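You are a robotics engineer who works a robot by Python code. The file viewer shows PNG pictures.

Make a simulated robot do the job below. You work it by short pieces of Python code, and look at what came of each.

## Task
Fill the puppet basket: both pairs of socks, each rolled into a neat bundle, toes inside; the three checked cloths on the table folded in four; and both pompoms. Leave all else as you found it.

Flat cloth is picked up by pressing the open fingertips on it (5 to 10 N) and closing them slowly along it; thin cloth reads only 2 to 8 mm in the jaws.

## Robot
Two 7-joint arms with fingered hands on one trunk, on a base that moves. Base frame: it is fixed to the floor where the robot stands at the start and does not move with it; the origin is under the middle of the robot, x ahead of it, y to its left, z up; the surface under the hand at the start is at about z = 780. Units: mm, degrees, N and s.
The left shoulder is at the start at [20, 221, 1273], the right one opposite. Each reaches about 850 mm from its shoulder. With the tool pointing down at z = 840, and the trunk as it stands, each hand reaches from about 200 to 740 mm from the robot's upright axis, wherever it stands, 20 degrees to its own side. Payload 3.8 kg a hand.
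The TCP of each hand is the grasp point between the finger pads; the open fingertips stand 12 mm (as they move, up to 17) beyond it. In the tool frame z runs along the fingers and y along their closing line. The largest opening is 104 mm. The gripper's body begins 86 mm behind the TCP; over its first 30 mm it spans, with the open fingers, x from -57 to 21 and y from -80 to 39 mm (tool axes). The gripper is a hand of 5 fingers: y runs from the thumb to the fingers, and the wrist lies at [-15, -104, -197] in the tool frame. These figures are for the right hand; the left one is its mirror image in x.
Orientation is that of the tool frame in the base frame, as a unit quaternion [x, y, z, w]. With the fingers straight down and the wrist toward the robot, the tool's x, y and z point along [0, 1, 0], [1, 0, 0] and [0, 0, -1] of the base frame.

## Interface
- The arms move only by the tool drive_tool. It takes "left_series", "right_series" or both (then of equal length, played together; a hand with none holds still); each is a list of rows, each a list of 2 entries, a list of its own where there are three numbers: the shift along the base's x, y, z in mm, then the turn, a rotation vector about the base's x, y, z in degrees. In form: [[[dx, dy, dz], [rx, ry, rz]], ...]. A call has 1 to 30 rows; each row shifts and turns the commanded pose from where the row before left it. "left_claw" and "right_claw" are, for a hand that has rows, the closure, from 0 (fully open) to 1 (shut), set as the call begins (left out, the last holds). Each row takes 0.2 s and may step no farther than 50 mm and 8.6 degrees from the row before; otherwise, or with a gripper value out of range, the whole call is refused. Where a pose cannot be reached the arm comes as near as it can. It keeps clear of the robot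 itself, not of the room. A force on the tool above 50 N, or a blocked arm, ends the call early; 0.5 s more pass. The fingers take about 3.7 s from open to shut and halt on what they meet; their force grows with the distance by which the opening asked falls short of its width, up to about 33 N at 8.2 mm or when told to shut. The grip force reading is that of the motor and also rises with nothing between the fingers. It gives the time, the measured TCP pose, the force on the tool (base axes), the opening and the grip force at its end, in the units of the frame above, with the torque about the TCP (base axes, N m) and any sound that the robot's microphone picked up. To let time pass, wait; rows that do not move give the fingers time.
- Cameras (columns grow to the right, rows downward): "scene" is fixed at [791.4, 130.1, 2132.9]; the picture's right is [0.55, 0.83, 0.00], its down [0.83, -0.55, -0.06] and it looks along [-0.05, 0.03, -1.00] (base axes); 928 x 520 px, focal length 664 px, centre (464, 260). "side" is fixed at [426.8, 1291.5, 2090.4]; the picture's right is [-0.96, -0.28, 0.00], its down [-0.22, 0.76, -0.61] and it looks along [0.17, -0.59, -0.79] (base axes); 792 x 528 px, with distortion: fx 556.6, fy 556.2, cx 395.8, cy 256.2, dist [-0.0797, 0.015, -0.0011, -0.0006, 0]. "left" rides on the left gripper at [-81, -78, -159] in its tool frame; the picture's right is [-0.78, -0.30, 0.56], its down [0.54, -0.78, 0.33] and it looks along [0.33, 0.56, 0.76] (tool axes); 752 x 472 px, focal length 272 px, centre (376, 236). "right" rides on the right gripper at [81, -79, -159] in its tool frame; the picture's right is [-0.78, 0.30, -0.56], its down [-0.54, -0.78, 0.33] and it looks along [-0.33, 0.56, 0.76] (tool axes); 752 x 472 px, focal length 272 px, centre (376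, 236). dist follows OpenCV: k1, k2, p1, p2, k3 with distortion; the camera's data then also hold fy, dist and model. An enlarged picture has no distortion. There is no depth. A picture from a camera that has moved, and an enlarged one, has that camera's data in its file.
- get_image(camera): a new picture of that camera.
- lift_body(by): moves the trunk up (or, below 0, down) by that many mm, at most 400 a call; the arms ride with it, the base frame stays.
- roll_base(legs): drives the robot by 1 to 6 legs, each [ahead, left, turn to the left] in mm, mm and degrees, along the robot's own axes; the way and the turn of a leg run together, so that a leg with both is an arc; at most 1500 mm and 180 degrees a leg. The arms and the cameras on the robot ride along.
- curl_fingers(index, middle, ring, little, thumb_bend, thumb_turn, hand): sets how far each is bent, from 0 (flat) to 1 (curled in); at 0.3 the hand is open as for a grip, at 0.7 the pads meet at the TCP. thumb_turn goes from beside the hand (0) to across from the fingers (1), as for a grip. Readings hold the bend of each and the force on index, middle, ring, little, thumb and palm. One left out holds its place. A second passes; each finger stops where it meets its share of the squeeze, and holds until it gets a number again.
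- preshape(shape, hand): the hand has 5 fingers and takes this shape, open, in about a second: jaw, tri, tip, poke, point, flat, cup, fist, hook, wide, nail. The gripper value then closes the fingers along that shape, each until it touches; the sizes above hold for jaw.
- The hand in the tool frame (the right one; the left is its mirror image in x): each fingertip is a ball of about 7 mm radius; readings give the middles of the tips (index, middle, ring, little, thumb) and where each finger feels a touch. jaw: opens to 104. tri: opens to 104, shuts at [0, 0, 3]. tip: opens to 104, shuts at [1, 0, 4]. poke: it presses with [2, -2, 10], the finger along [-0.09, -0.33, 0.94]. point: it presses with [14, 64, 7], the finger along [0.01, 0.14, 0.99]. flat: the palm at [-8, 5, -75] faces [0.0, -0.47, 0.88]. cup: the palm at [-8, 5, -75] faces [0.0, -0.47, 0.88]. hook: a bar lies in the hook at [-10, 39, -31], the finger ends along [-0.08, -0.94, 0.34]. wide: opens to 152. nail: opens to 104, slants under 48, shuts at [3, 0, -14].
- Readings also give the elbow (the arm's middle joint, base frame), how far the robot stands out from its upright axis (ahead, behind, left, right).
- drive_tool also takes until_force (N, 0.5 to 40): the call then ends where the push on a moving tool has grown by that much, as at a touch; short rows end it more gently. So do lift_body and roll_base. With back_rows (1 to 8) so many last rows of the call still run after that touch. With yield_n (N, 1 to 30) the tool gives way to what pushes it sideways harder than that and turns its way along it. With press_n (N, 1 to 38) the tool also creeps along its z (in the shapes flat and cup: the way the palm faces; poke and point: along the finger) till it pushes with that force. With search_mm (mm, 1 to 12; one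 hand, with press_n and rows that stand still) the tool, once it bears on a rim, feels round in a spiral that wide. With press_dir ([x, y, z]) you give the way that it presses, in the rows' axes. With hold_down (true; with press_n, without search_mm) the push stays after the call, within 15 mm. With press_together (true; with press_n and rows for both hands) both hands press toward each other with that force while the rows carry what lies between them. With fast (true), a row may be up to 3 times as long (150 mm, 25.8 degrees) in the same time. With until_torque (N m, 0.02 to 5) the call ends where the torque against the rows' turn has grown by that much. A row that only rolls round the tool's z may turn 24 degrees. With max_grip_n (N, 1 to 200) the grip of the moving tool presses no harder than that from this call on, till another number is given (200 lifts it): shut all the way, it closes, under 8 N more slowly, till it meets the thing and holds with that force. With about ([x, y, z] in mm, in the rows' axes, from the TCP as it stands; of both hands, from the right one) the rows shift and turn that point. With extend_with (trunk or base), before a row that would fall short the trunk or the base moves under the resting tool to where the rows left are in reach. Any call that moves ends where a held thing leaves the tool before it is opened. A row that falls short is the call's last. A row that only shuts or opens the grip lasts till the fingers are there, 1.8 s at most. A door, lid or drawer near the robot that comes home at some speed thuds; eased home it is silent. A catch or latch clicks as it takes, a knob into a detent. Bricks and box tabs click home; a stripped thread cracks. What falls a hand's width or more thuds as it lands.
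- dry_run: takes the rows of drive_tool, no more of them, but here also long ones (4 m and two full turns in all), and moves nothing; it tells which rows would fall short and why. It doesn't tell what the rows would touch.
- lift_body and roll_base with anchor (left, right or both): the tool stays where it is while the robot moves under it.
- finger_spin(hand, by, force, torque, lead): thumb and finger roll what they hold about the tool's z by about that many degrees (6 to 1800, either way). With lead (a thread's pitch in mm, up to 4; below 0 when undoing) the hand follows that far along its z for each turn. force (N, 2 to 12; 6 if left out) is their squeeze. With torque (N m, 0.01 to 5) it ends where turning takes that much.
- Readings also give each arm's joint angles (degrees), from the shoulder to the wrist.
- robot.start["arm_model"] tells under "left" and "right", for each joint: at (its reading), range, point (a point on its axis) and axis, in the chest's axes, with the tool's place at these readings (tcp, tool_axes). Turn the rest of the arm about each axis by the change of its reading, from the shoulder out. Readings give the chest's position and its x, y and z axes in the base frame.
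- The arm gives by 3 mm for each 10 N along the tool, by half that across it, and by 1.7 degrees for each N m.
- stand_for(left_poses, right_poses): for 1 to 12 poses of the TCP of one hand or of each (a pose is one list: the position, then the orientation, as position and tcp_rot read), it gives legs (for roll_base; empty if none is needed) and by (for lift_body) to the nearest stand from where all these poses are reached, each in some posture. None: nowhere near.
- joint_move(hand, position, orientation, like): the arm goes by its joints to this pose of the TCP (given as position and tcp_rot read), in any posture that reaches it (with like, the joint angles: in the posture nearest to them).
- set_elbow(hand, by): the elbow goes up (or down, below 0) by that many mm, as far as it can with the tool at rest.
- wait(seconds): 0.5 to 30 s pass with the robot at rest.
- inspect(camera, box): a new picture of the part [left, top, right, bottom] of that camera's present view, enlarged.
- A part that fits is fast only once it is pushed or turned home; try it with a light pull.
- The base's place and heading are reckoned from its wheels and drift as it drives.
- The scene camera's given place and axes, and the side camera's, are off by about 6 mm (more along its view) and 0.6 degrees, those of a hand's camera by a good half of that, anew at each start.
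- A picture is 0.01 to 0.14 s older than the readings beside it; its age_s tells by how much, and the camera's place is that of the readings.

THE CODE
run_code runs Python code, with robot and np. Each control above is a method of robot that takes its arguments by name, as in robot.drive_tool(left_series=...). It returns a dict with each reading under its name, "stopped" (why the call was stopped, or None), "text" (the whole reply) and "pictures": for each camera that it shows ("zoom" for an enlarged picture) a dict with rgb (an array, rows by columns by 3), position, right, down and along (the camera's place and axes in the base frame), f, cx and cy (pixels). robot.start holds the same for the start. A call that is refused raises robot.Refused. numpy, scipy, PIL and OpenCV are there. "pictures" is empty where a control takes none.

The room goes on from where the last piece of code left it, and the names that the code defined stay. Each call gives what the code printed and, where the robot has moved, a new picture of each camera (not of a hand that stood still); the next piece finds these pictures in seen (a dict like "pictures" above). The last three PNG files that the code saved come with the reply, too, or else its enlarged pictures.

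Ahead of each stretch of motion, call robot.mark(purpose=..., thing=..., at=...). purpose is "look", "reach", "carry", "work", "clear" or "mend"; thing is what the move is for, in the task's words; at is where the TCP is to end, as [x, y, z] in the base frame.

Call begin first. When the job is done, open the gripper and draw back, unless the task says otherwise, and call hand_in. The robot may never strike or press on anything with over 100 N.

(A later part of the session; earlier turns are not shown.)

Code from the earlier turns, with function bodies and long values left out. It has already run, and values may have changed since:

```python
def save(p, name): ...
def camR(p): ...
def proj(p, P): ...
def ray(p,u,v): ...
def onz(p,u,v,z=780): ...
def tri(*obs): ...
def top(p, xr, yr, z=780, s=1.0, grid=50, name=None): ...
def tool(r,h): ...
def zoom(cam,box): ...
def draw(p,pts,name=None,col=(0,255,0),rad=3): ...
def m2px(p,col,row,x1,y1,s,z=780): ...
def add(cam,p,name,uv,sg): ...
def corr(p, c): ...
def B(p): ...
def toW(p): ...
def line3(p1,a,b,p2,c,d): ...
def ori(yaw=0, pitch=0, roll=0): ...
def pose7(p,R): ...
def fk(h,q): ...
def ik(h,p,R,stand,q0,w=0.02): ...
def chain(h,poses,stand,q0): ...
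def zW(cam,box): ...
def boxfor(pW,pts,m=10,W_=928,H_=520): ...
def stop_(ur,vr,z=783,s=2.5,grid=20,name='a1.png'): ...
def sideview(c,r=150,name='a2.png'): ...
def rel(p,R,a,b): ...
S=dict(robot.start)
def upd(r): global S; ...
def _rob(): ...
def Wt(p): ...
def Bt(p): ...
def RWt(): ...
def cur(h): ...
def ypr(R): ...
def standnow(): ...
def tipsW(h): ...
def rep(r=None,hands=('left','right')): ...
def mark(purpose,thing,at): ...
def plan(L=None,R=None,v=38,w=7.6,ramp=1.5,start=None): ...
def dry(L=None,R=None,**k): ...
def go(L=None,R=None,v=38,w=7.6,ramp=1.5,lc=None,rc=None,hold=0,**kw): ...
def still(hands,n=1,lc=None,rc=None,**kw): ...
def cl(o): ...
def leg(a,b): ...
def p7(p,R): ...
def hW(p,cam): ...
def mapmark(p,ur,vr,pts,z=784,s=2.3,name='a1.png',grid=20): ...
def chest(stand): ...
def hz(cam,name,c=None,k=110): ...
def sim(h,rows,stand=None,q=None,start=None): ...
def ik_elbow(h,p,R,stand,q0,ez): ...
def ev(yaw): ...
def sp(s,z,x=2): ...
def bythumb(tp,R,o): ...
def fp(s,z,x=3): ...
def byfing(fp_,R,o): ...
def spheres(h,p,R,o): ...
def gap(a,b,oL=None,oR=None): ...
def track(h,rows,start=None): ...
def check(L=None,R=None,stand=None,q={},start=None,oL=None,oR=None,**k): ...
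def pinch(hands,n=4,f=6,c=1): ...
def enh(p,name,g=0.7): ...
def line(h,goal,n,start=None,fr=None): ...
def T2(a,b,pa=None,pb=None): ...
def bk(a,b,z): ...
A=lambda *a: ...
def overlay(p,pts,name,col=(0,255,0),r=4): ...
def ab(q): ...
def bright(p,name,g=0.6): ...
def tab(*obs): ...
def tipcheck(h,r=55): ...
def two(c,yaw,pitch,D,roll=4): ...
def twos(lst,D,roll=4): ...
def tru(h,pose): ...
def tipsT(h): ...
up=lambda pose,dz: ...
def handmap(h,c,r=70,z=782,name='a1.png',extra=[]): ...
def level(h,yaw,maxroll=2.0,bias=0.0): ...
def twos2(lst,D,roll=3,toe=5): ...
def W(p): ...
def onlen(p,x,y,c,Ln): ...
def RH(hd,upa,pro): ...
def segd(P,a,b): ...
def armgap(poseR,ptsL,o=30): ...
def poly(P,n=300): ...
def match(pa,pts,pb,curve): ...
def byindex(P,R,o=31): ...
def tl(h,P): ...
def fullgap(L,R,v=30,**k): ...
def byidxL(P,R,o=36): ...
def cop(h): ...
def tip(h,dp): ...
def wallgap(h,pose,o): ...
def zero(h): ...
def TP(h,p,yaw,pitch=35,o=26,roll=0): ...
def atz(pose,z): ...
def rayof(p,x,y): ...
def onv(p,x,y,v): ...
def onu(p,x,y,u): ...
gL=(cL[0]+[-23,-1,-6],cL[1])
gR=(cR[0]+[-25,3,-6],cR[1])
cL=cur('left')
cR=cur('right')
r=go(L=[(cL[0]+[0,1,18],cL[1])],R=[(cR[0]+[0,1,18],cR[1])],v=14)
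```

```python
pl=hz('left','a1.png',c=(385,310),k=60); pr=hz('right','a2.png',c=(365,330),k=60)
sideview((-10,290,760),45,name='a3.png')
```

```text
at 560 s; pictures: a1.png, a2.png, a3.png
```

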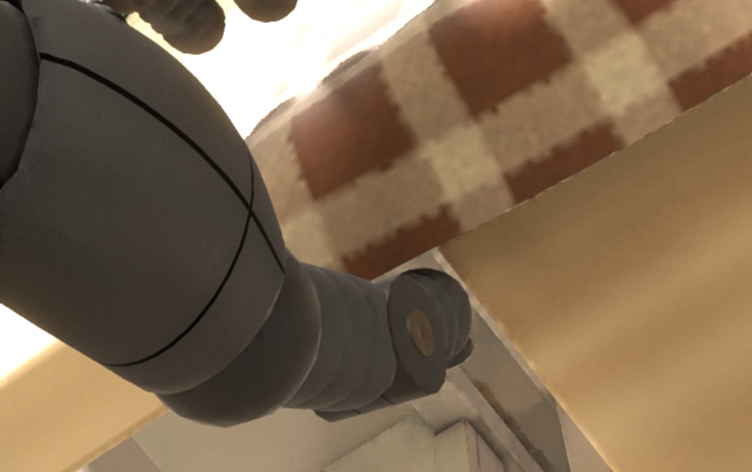

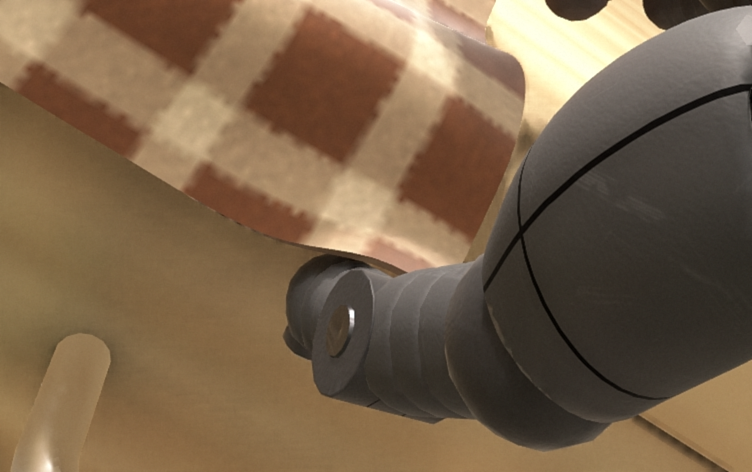

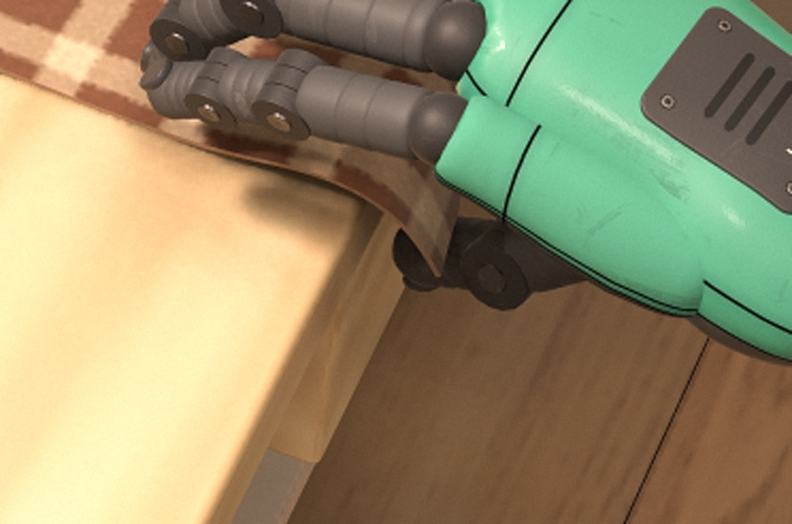

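```python
stop_((-60,320),(-40,380),z=783,s=2.2,grid=20,name='a1.png')
sideview((-10,45,760),45,name='a3.png')
```

```text
at 560 s; pictures: a1.png, a3.png
```

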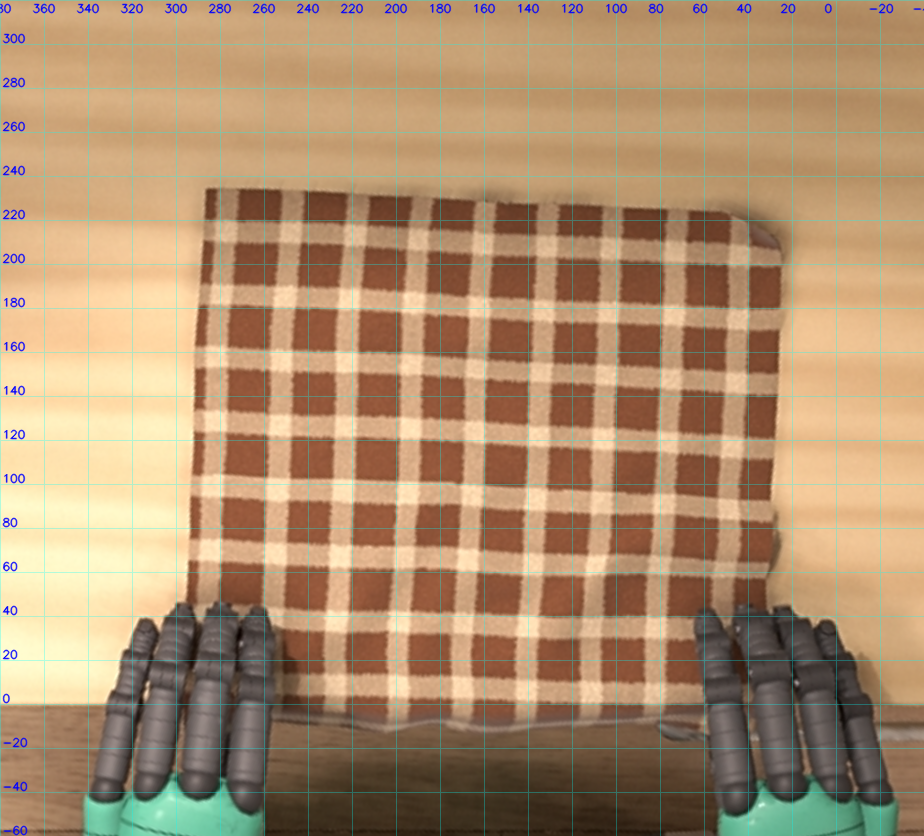

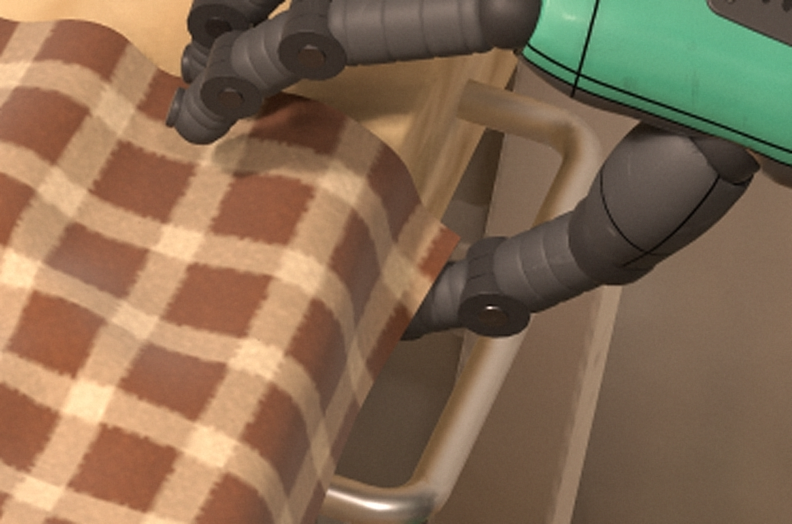

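```python
def rows_from(h,poses):
    out=[]; p0,R0=cur(h); Rt=RWt().inv()
    for p,Rr in poses:
        out.append([Rt.apply(p-p0).round(2).tolist(), np.degrees(Rt.apply((Rr*R0.inv()).as_rotvec())).round(2).tolist()]); p0,R0=p,Rr
    return out
def goP(L=None,R=None,lc=None,rc=None,**kw):
    a={}
    if L is not None: a['left_series']=rows_from('left',L)
    if R is not None: a['right_series']=rows_from('right',R)
    if lc is not None: a['left_claw']=float(lc)
    if rc is not None: a['right_claw']=float(rc)
    r=robot.drive_tool(**a,**kw); upd(r)
    if r['stopped']: print('STOPPED',r['stopped'])
    return r
tw=[(-11,751),(-11,755),(-13,761),(-16,768),(-18,775),(-19,781),(-18,784),(-14,784.5),(-11.5,784.5)]
os_=[max(22,60-5.6*(i+1)) for i in range(len(tw))]
Lp=[TP('left',(u-1,279,z),-8.8,44.8,o) for (u,z),o in zip(tw,os_)]
Rp=[TP('right',(u+1,48,z-2),8.7,44.8,o,0.4) for (u,z),o in zip(tw,os_)]
print(np.array([x[0] for x in rows_from('left',Lp)]).round(1)); print(RWt().apply(np.array(S['left_position'])-np.array(S['right_position'])), cur('left')[0]-cur('right')[0])
print(Lp[0][0],cur('left')[0],Rp[0][0],cur('right')[0])
```

```text
[[-0.   1.1 -0.9]
 [-1.9  0.6  2. ]
 [-3.9  0.9  4. ]
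 [-4.9  1.   5. ]
 [-3.9  0.9  5. ]
 [-2.9  0.7  4. ]
 [-0.5  0.3  1.4]
 [ 4.  -0.6  0.5]
 [ 2.5 -0.4  0. ]]
[ -4.25264864 220.59445818  -1.        ] [ -4.25264864 220.59445818  -1.        ]
[ 10.24324396 275.5565639  777.5795193 ] [ 10.41067173 274.46068255 778.5       ] [ 15.44723105  53.89601676 779.11254587] [ 14.66332036  53.86622437 779.5       ]
at 560 s; pictures: none, as the robot has not moved
```

```python
r=goP(Lp,Rp,lc=cl(22),rc=cl(22)); rep(r)
print(tipsW('left')[[0,1,4]].round(),tipsT('right')[[0,1,4]].round())
pl=hz('left','a1.png',c=(385,290),k=60); pr=hz('right','a2.png',c=(365,300),k=60)
sideview((-10,45,780),45,name='a3.png')
```

```text
STOPPED stopped in row 7 (right hand): the held thing left the tool; the commanded pose is now the measured one
STOPPED: stopped in row 7 (right hand): the held thing left the tool; the commanded pose is now the measured one
  > left joints allow a turn about the tool's z of: [110.0, -30.0]
  > right joints allow a turn about the tool's z of: [0.0, -120.0]
  > stops so far: 1
  > stopped in row 7 (right hand): the held thing left the tool; the commanded pose is now the measured one
left [ -7.6 276.5 797. ] ypr [-8.9 44.7 -0.1] open 23.9 grip 0.0 F [-1.  -1.5 -1.8] ff [0.0, 0.0, 0.0, 0.0, 0.0, 0.1] elbow [-513.  439.  947.] q [-24.  15. -17. 112. -90. -12.  97.]
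right [ -2.3  51.8 799.4] ypr [ 8.6 45.   0.4] open 22.8 grip 0.2 F [-0.5  0.1 -0.2] ff [0.0, 0.1, 0.0, 0.0, 0.0, 0.0] elbow [-525.  -50.  945.] q [-26.  -3. -10. 111. -13.   1.   5.]
t 561.6 stand [-4.3910e+02  1.5270e+02  1.0000e-01  1.2135e+03]
[[  7. 268. 806.]
 [  8. 284. 807.]
 [-18. 278. 783.]] [[  4.  58. 803.]
 [  9.  41. 806.]
 [-13.  49. 790.]]
at 562 s; pictures: scene, right, left, side, a1.png, a2.png, a3.png
```

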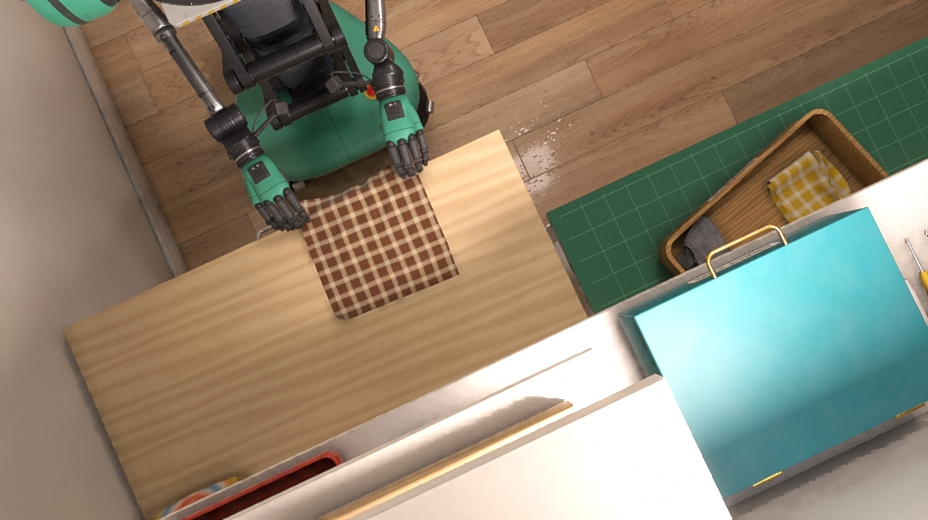

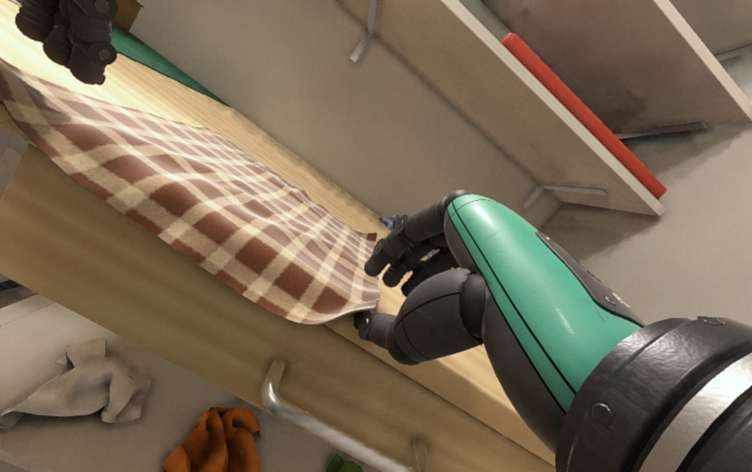

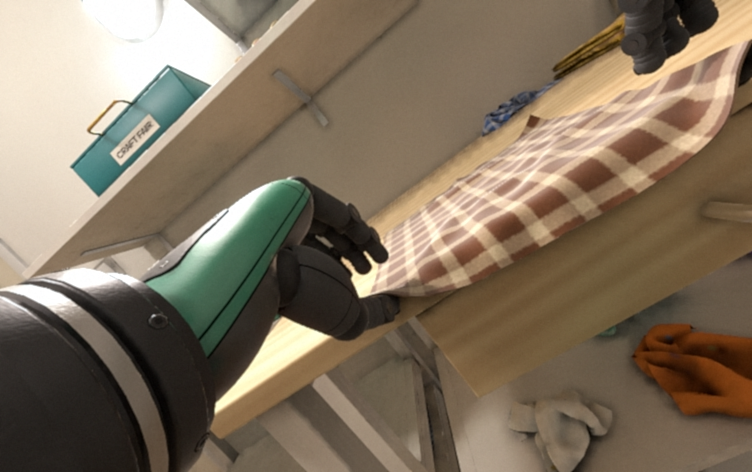

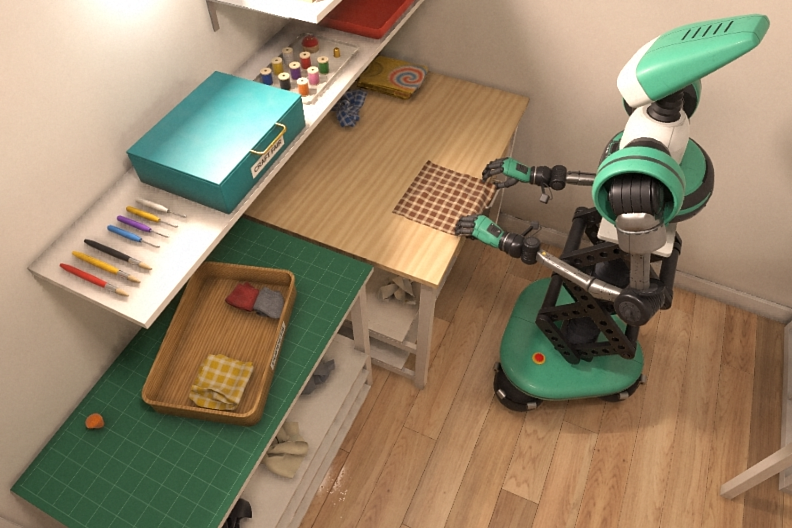

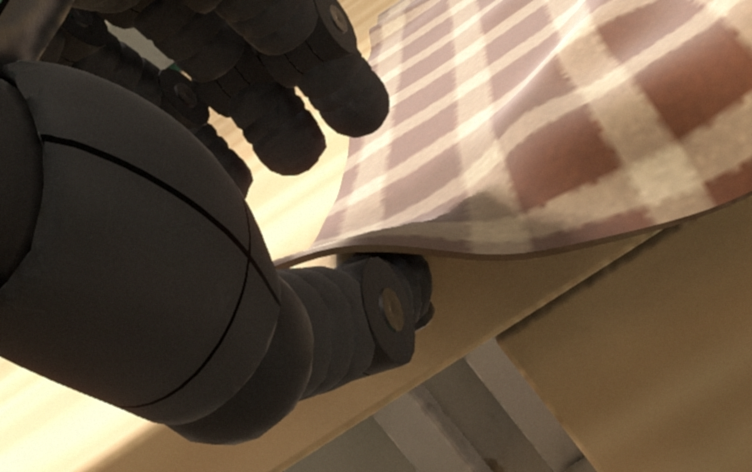

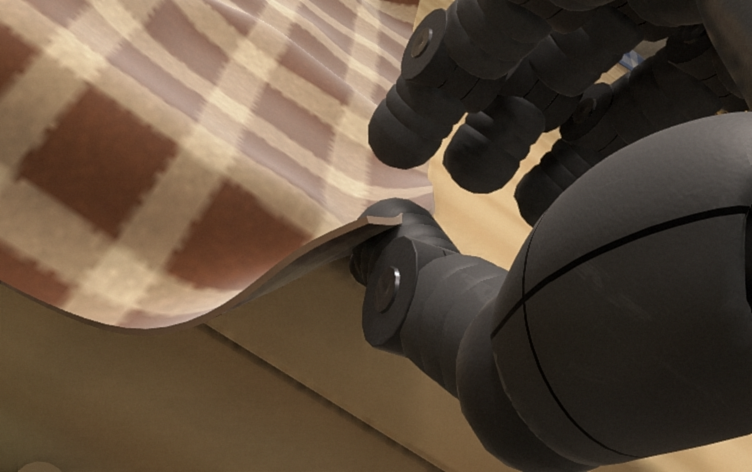

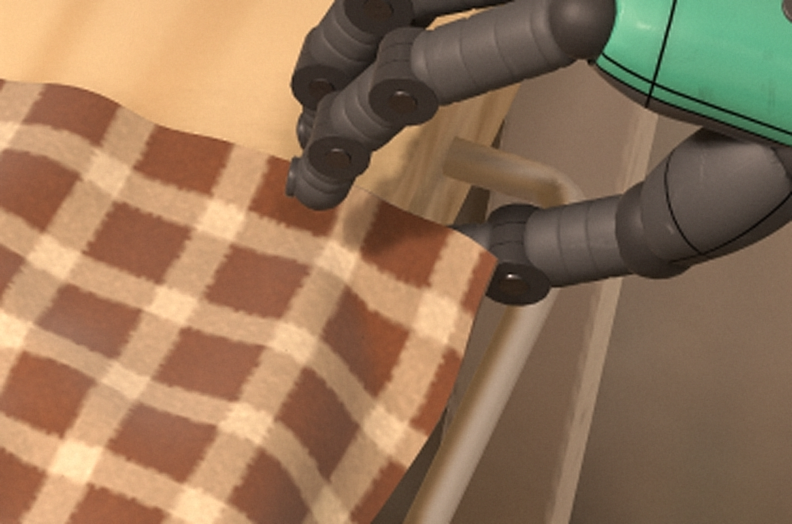

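```python
ps=sideview((-10,45,780),45,name='a3.png')
print(type(ps))
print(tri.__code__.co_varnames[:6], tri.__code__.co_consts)
try:
    print(tri((pr,403,217),(ps,497,260)))
except Exception as e:
    print(e)
    print(tri((pr,(403,217)),(ps,(497,260))))
print(proj(pr,tipsT('right')[4]),proj(ps,tipsT('right')[4]),proj(pr,tipsT('right')[0]),proj(ps,tipsT('right')[0]))
ps2=sideview((-10,290,780),45,name='a2.png')
stop_((-60,120),(-20,340),z=790,s=2.6,grid=20,name='a1.png')
```

```text
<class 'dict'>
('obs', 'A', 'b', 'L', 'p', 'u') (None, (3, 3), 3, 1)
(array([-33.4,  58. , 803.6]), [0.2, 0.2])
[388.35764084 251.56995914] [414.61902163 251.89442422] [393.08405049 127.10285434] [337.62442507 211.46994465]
at 562 s; pictures: a3.png, a2.png, a1.png
```

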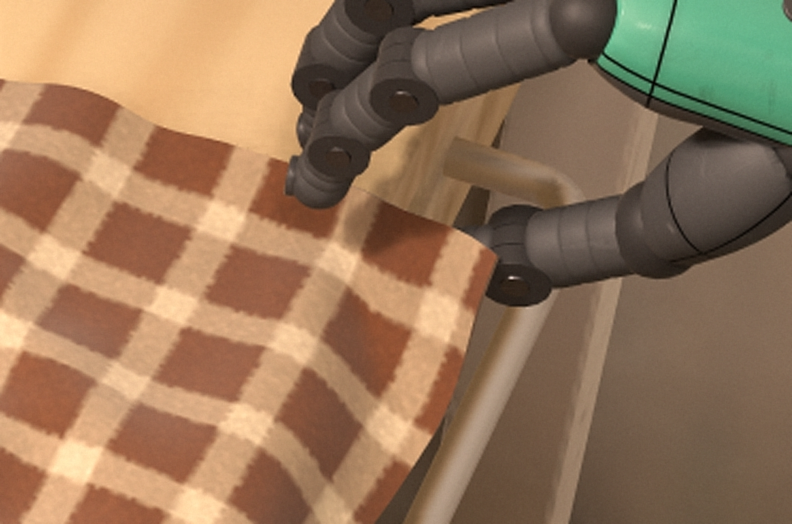

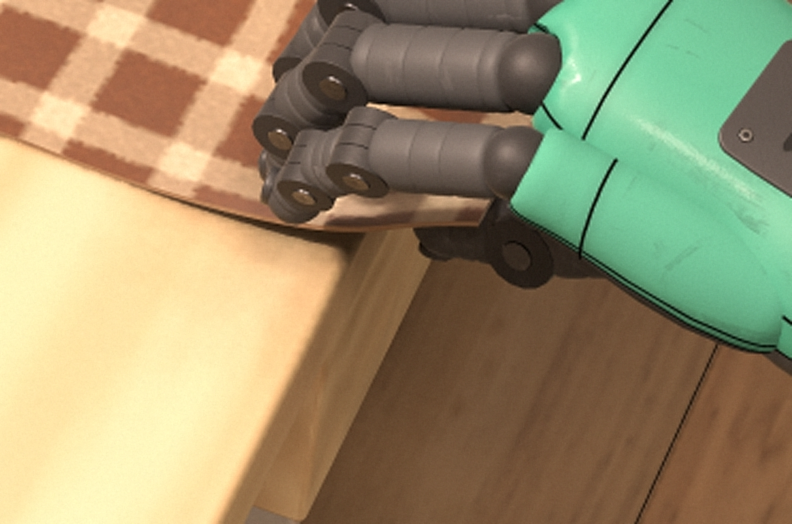

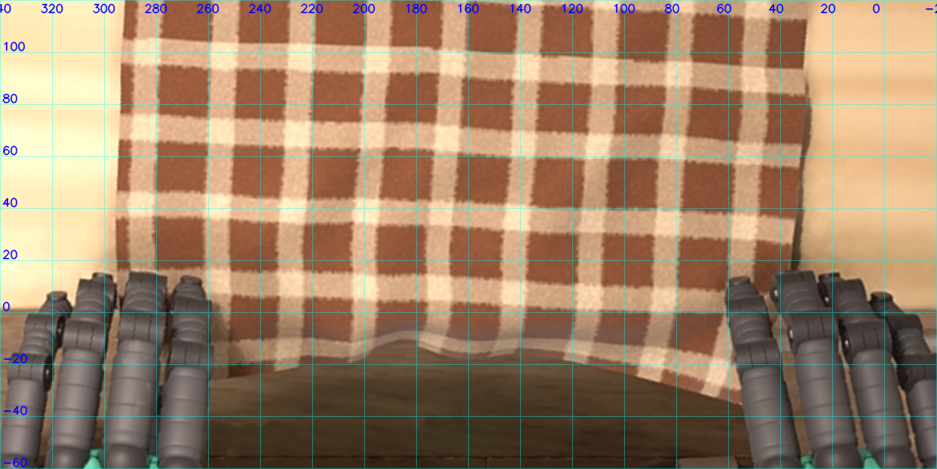

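```python
Lp=[TP('left',p,-8.8,44.8,23.5) for p in [(-17,279,782),(-16,279,781),(-15,279,781),(-14,279,781),(-14,279,781),(-14,279,781)]]
Rp=[TP('right',p,8.7,44.8,23,0.4) for p in [(-16,46,777),(-14,46,769),(-12,52,766),(-12,58,767),(-13,57,773),(-13,55,778)]]
print(cur('right')[0],Rp[0][0])
r=goP(Lp,Rp); rep(r)
print(tipsW('left')[[0,1,4]].round(),tipsT('right')[[0,1,4]].round())
pl=hz('left','a1.png',c=(385,290),k=60); pr=hz('right','a2.png',c=(365,300),k=60)
ps=sideview((-10,45,780),45,name='a3.png')
```

```text
[ -2.32275561  51.83319137 799.4       ] [ -1.56484842  50.21093181 796.04978877]
  > left joints allow a turn about the tool's z of: [110.0, -30.0]
  > right joints allow a turn about the tool's z of: [30.0, -110.0]
  > stops so far: 1
left [ -2.6 277.3 796.7] ypr [-9.  44.8  0.1] open 21.3 grip 0.0 F [-1.  -1.8 -2.1] ff [0.1, 0.0, 0.0, 0.1, 0.1, 0.1] elbow [-510.  437.  946.] q [-23.  15. -17. 111. -90. -12.  96.]
right [  1.5  59.1 797.2] ypr [ 8.8 45.   0.3] open 21.7 grip 0.0 F [-0.6  0.4 -0.4] ff [0.0, 0.0, 0.0, 0.1, 0.0, 0.0] elbow [-494. -132.  939.] q [-20.  14. -23. 110.  93.  18. -88.]
t 566.1 stand [-4.3910e+02  1.5270e+02  1.0000e-01  1.2139e+03]
[[ 12. 269. 807.]
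 [ 15. 286. 807.]
 [-14. 279. 781.]] [[ 13.  65. 804.]
 [ 16.  48. 804.]
 [-12.  55. 779.]]
at 566 s; pictures: scene, right, left, side, a1.png, a2.png, a3.png
```

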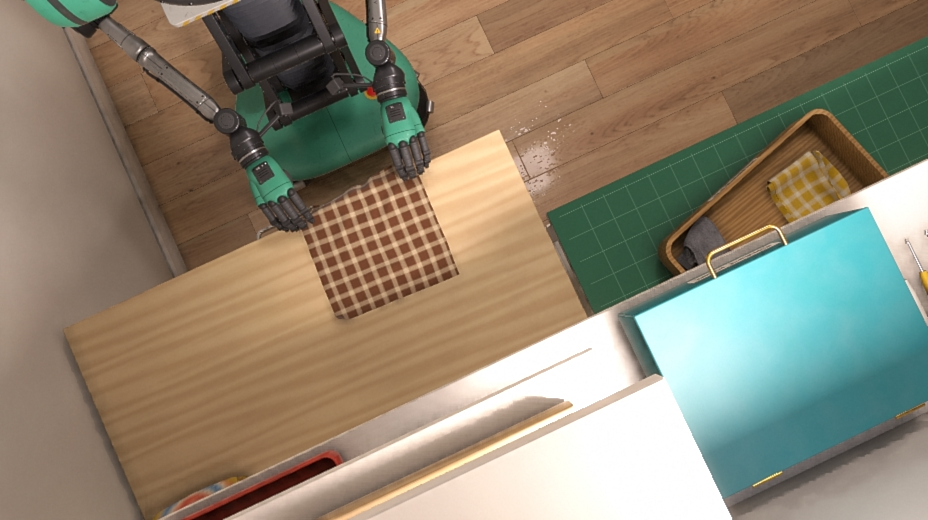

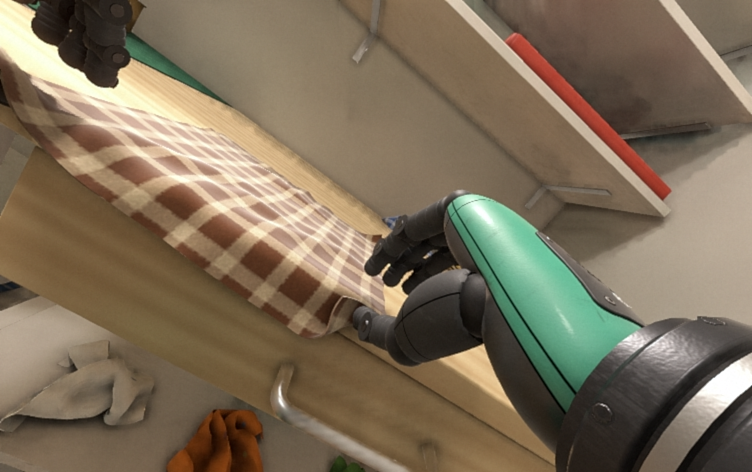

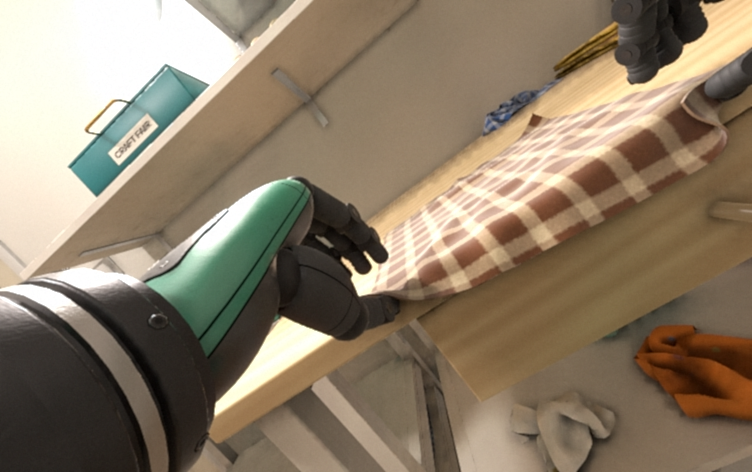

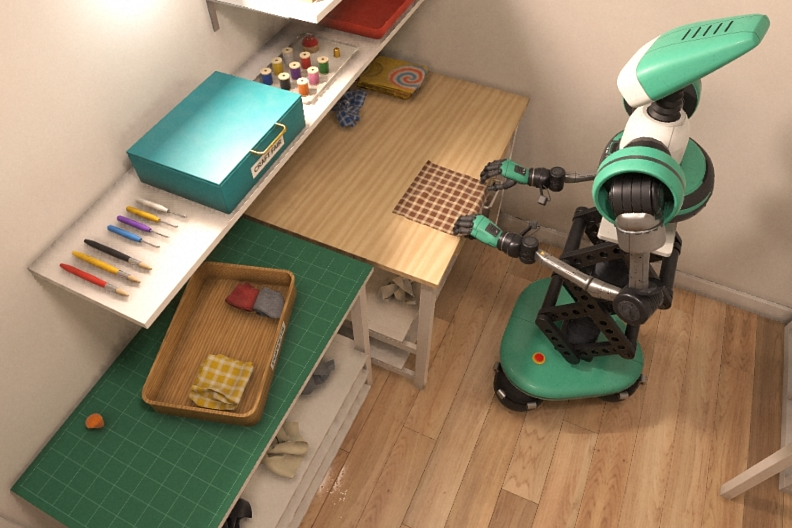

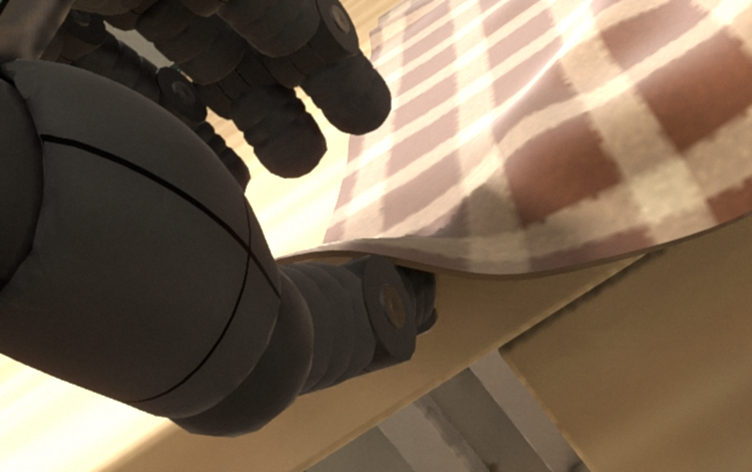

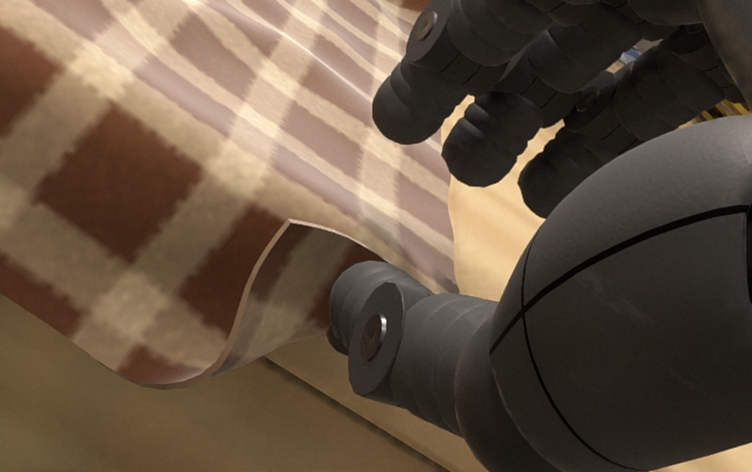

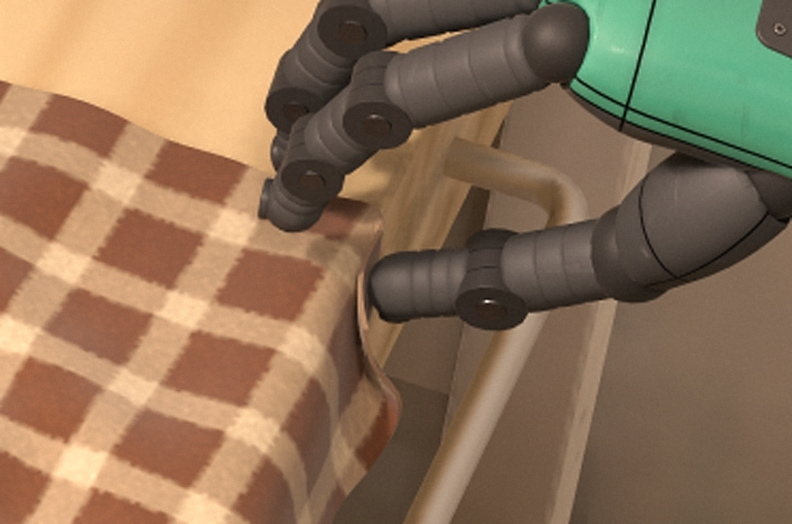

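```python
ol=[16,10.5,5,0,0,0,0]
Lp=[TP('left',(-14,279,781.5+0.4*i),-8.9,44.8,o) for i,o in enumerate(ol)]
Rp=[TP('right',p,8.7,44.8,22,0.4) for p in [(-16,53,778),(-22,50,776),(-28,47,773),(-33,46,769),(-36,46,766),(-37,46,764),(-37,46,764)]]
mark('mend','brown checked cloth',Rp[-1][0])
r=goP(Lp,Rp,lc=1.0); rep(r)
print(tipsW('left')[[0,1,4]].round(),tipsT('right')[[0,1,4]].round())
pl=hz('left','a1.png',c=(385,290),k=60); pr=hz('right','a2.png',c=(345,290),k=80)
ps=sideview((-10,45,780),55,name='a3.png')
```

```text
> left joints allow a turn about the tool's z of: [300.0, -40.0]
  > right joints allow a turn about the tool's z of: [40.0, -110.0]
  > stops so far: 1
left [-11.2 279.  791.2] ypr [-8.9 44.8 -0. ] open 0.0 grip 32.8 F [-0.9 -1.7 -1.8] ff [0.0, 0.0, 0.0, 0.1, 0.1, 0.0] elbow [-512.  448.  949.] q [-24.  17. -18. 111. -94. -14. 102.]
right [-22.6  50.  782.4] ypr [ 8.5 44.5  0.7] open 21.7 grip 0.1 F [-0.4  0.4 -0.1] ff [0.0, 0.0, 0.0, 0.1, 0.0, 0.0] elbow [-505. -151.  948.] q [-22.  18. -24. 110.  85.  20. -77.]
t 567.9 stand [-4.3910e+02  1.5270e+02  1.0000e-01  1.2138e+03]
[[ -5. 271. 792.]
 [ -7. 291. 788.]
 [-11. 279. 787.]] [[-11.  56. 789.]
 [ -8.  38. 789.]
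 [-37.  46. 764.]]
at 568 s; pictures: scene, right, left, side, a1.png, a2.png, a3.png
```

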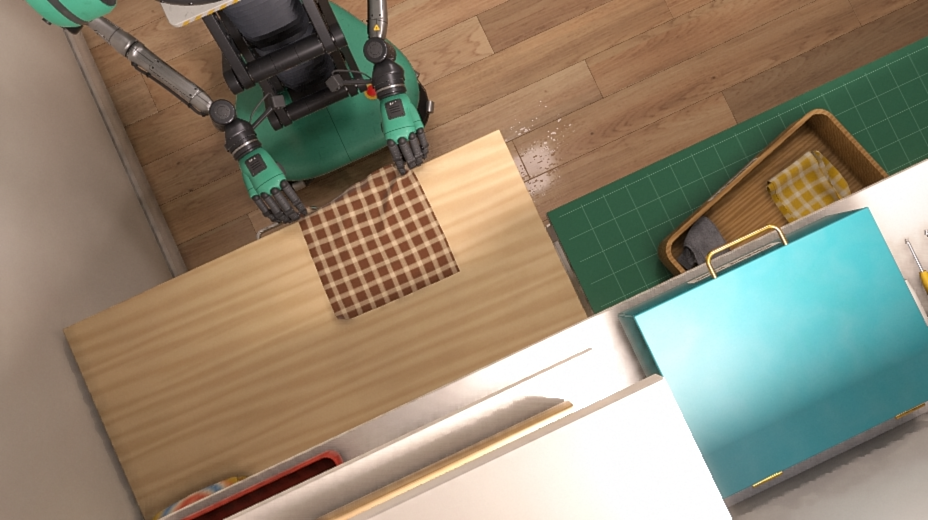

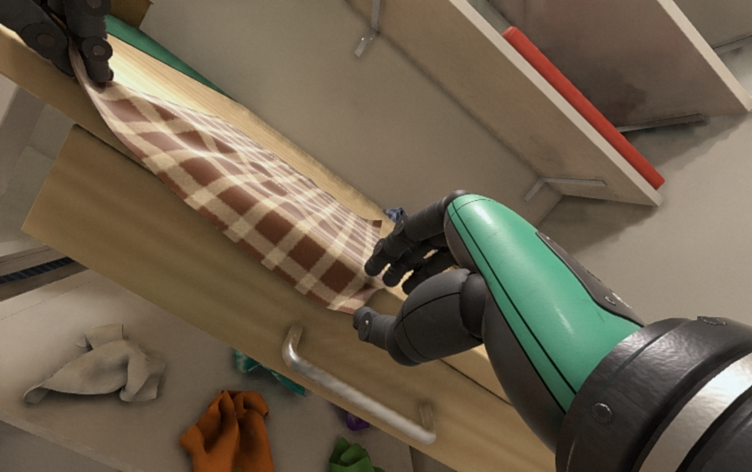

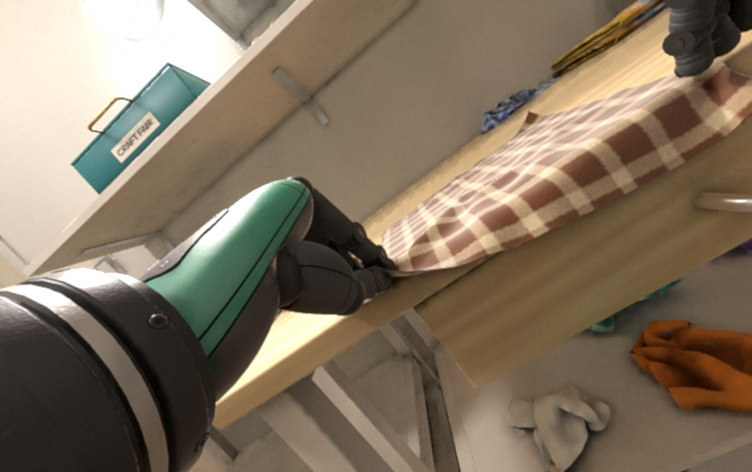

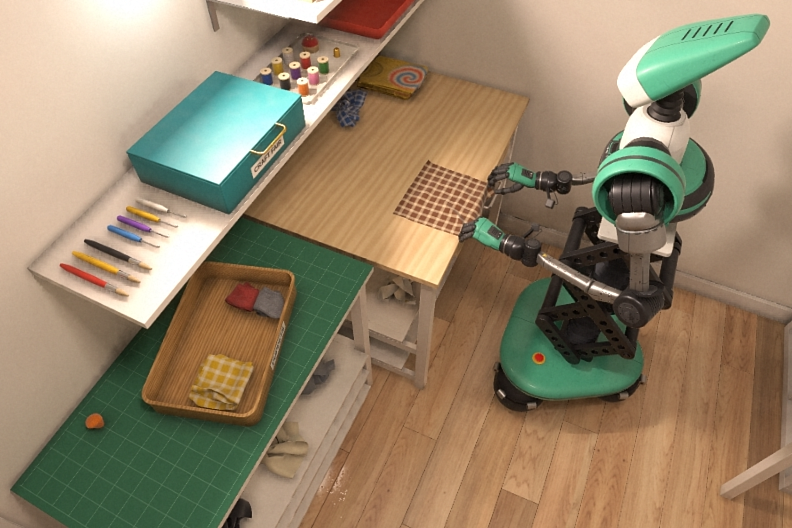

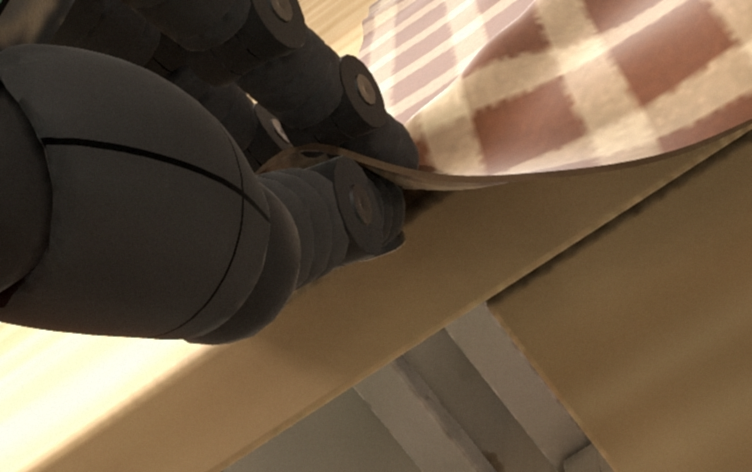

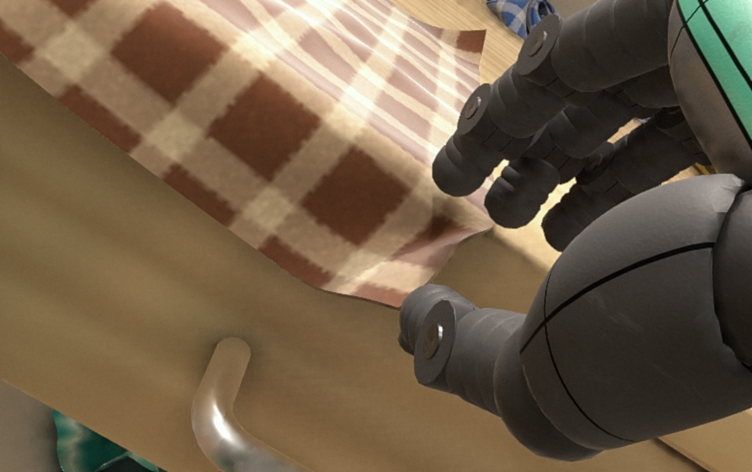

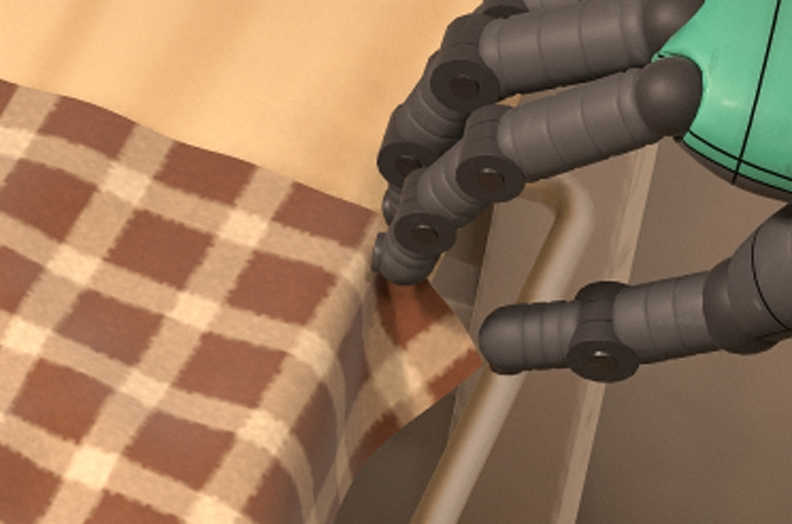

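```python
print(tri((pr,402,307),(ps,483,362)), tri((pr,318,288),(ps,398,425)))
print(proj(pr,tipsT('right')[4]),proj(ps,tipsT('right')[4]))
for v in (40,45,50,55): print(onv(pr,402,307,v).round())
```

```text
(array([-32.1,  50. , 761.8]), [0.7, 0.7]) (array([-18.5,  65. , 748.1]), [1.4, 1.4])
[425.93684774 319.75022946] [508.40440118 351.99273366]
[  1.  40. 745.]
[-15.  45. 753.]
[-31.  50. 761.]
[-47.  55. 768.]
at 568 s; pictures: none, as the robot has not moved
```

```python
tw=[(-42,46,767),(-44,46,763),(-45,46,759),(-45,47,755),(-45,49,751),(-44,52,747),(-40,56,742),(-32,60,738),(-22,62,737),(-13,62,737),(-10.5,62,737)]
os_=[min(68,22+5.6*(i+1)) for i in range(len(tw))]
Rp=[TP('right',p,8.6,44.7,o,0.5) for p,o in zip(tw,os_)]
r=goP(R=Rp,rc=cl(68)); rep(r,['right'])
print(tipsT('right')[[0,1,4]].round())
pr=hz('right','a2.png',c=(355,320),k=80)
ps=sideview((-10,55,765),55,name='a3.png')
```

```text
> right joints allow a turn about the tool's z of: [30.0, -120.0]
  > stops so far: 1
right [ 19.   69.4 772. ] ypr [ 8.5 44.6  0.8] open 69.2 grip 0.0 F [-0.2  0.3 -0.6] ff [0.0, 0.0, 0.0, 0.0, 0.0, 0.0] elbow [-471. -121.  930.] q [-15.  12. -25. 102.  86.  18. -80.]
t 570.9 stand [-4.3910e+02  1.5270e+02  1.0000e-01  1.2138e+03]
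[[ 46.  77. 793.]
 [ 49.  60. 795.]
 [-11.  63. 736.]]
at 571 s; pictures: scene, right, side, a2.png, a3.png
```

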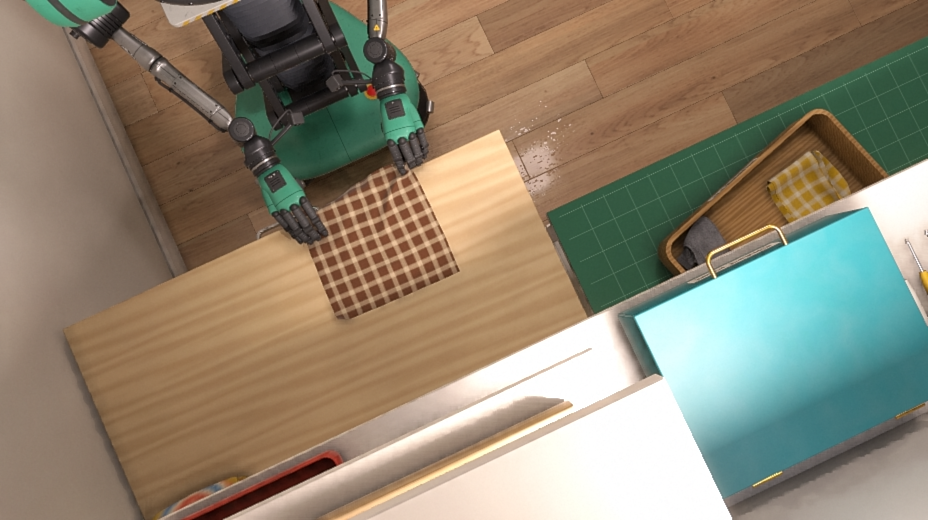

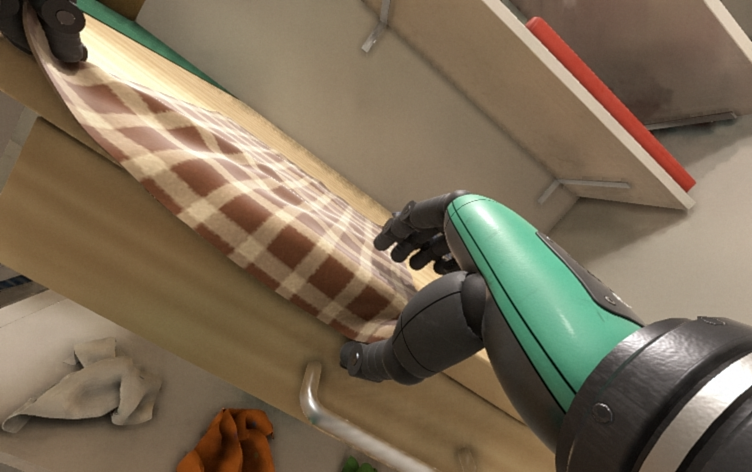

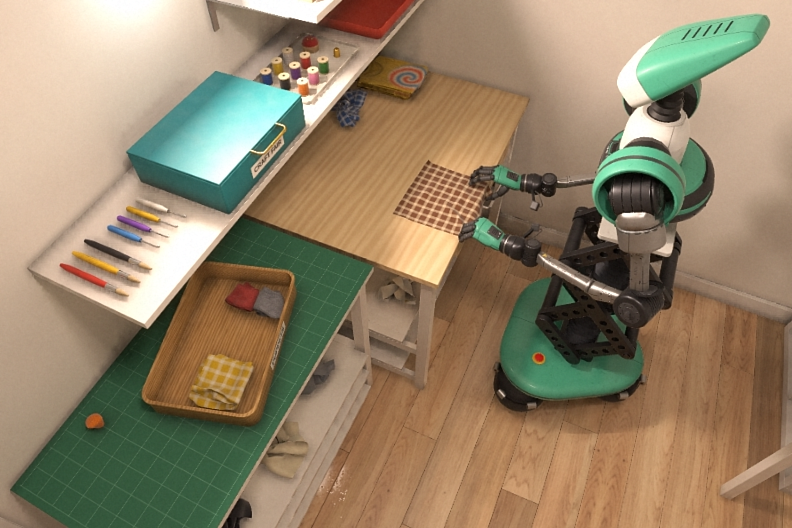

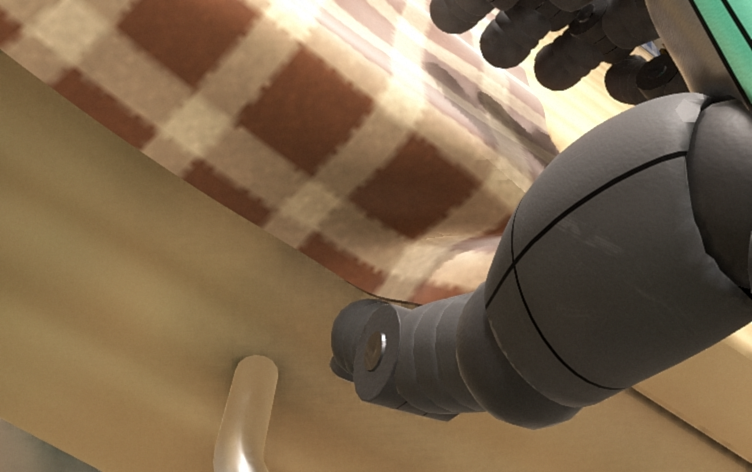

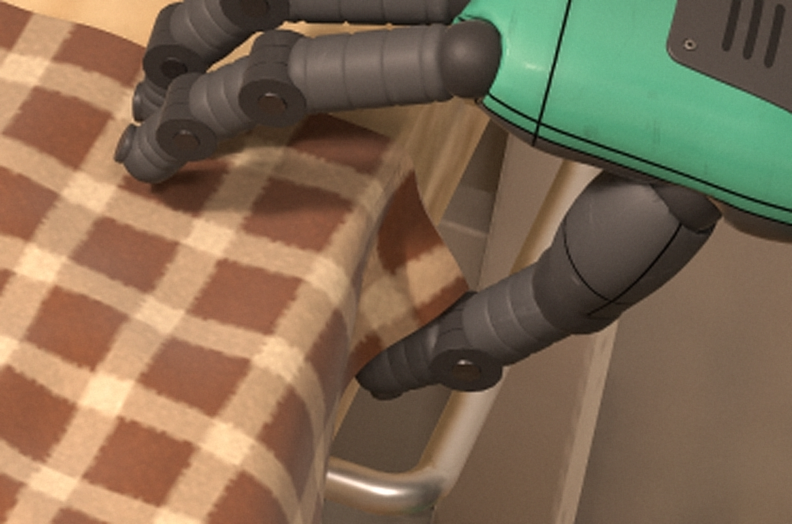

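```python
tw=[(-12,63,741),(-12.5,63,746),(-13.5,63,752),(-16,63,758),(-18.5,63,764),(-20,62,770),(-20,62,775),(-18,61,778),(-15,60,779),(-13,59,779)]
os_=[max(22,69-5.6*(i+1)) for i in range(len(tw))]
Rp=[TP('right',p,8.6,44.7,o,0.5) for p,o in zip(tw,os_)]
r=goP(R=Rp,rc=cl(22)); rep(r,['right'])
print(tipsT('right')[[0,1,4]].round())
pr=hz('right','a2.png',c=(355,290),k=80)
ps=sideview((-10,55,780),55,name='a3.png')
```

```text
> right joints allow a turn about the tool's z of: [30.0, -110.0]
  > stops so far: 1
right [  1.3  62.4 797.2] ypr [ 9.3 44.6 -0.2] open 22.0 grip 0.1 F [-0.3  0.4 -0.6] ff [0.0, 0.1, 0.1, 0.1, 0.0, 0.1] elbow [-498. -120.  938.] q [-20.  12. -22. 110.  94.  16. -91.]
t 573.3 stand [-4.3910e+02  1.5270e+02  1.0000e-01  1.2138e+03]
[[ 13.  69. 804.]
 [ 16.  53. 804.]
 [-13.  58. 778.]]
at 573 s; pictures: scene, right, side, a2.png, a3.png
```

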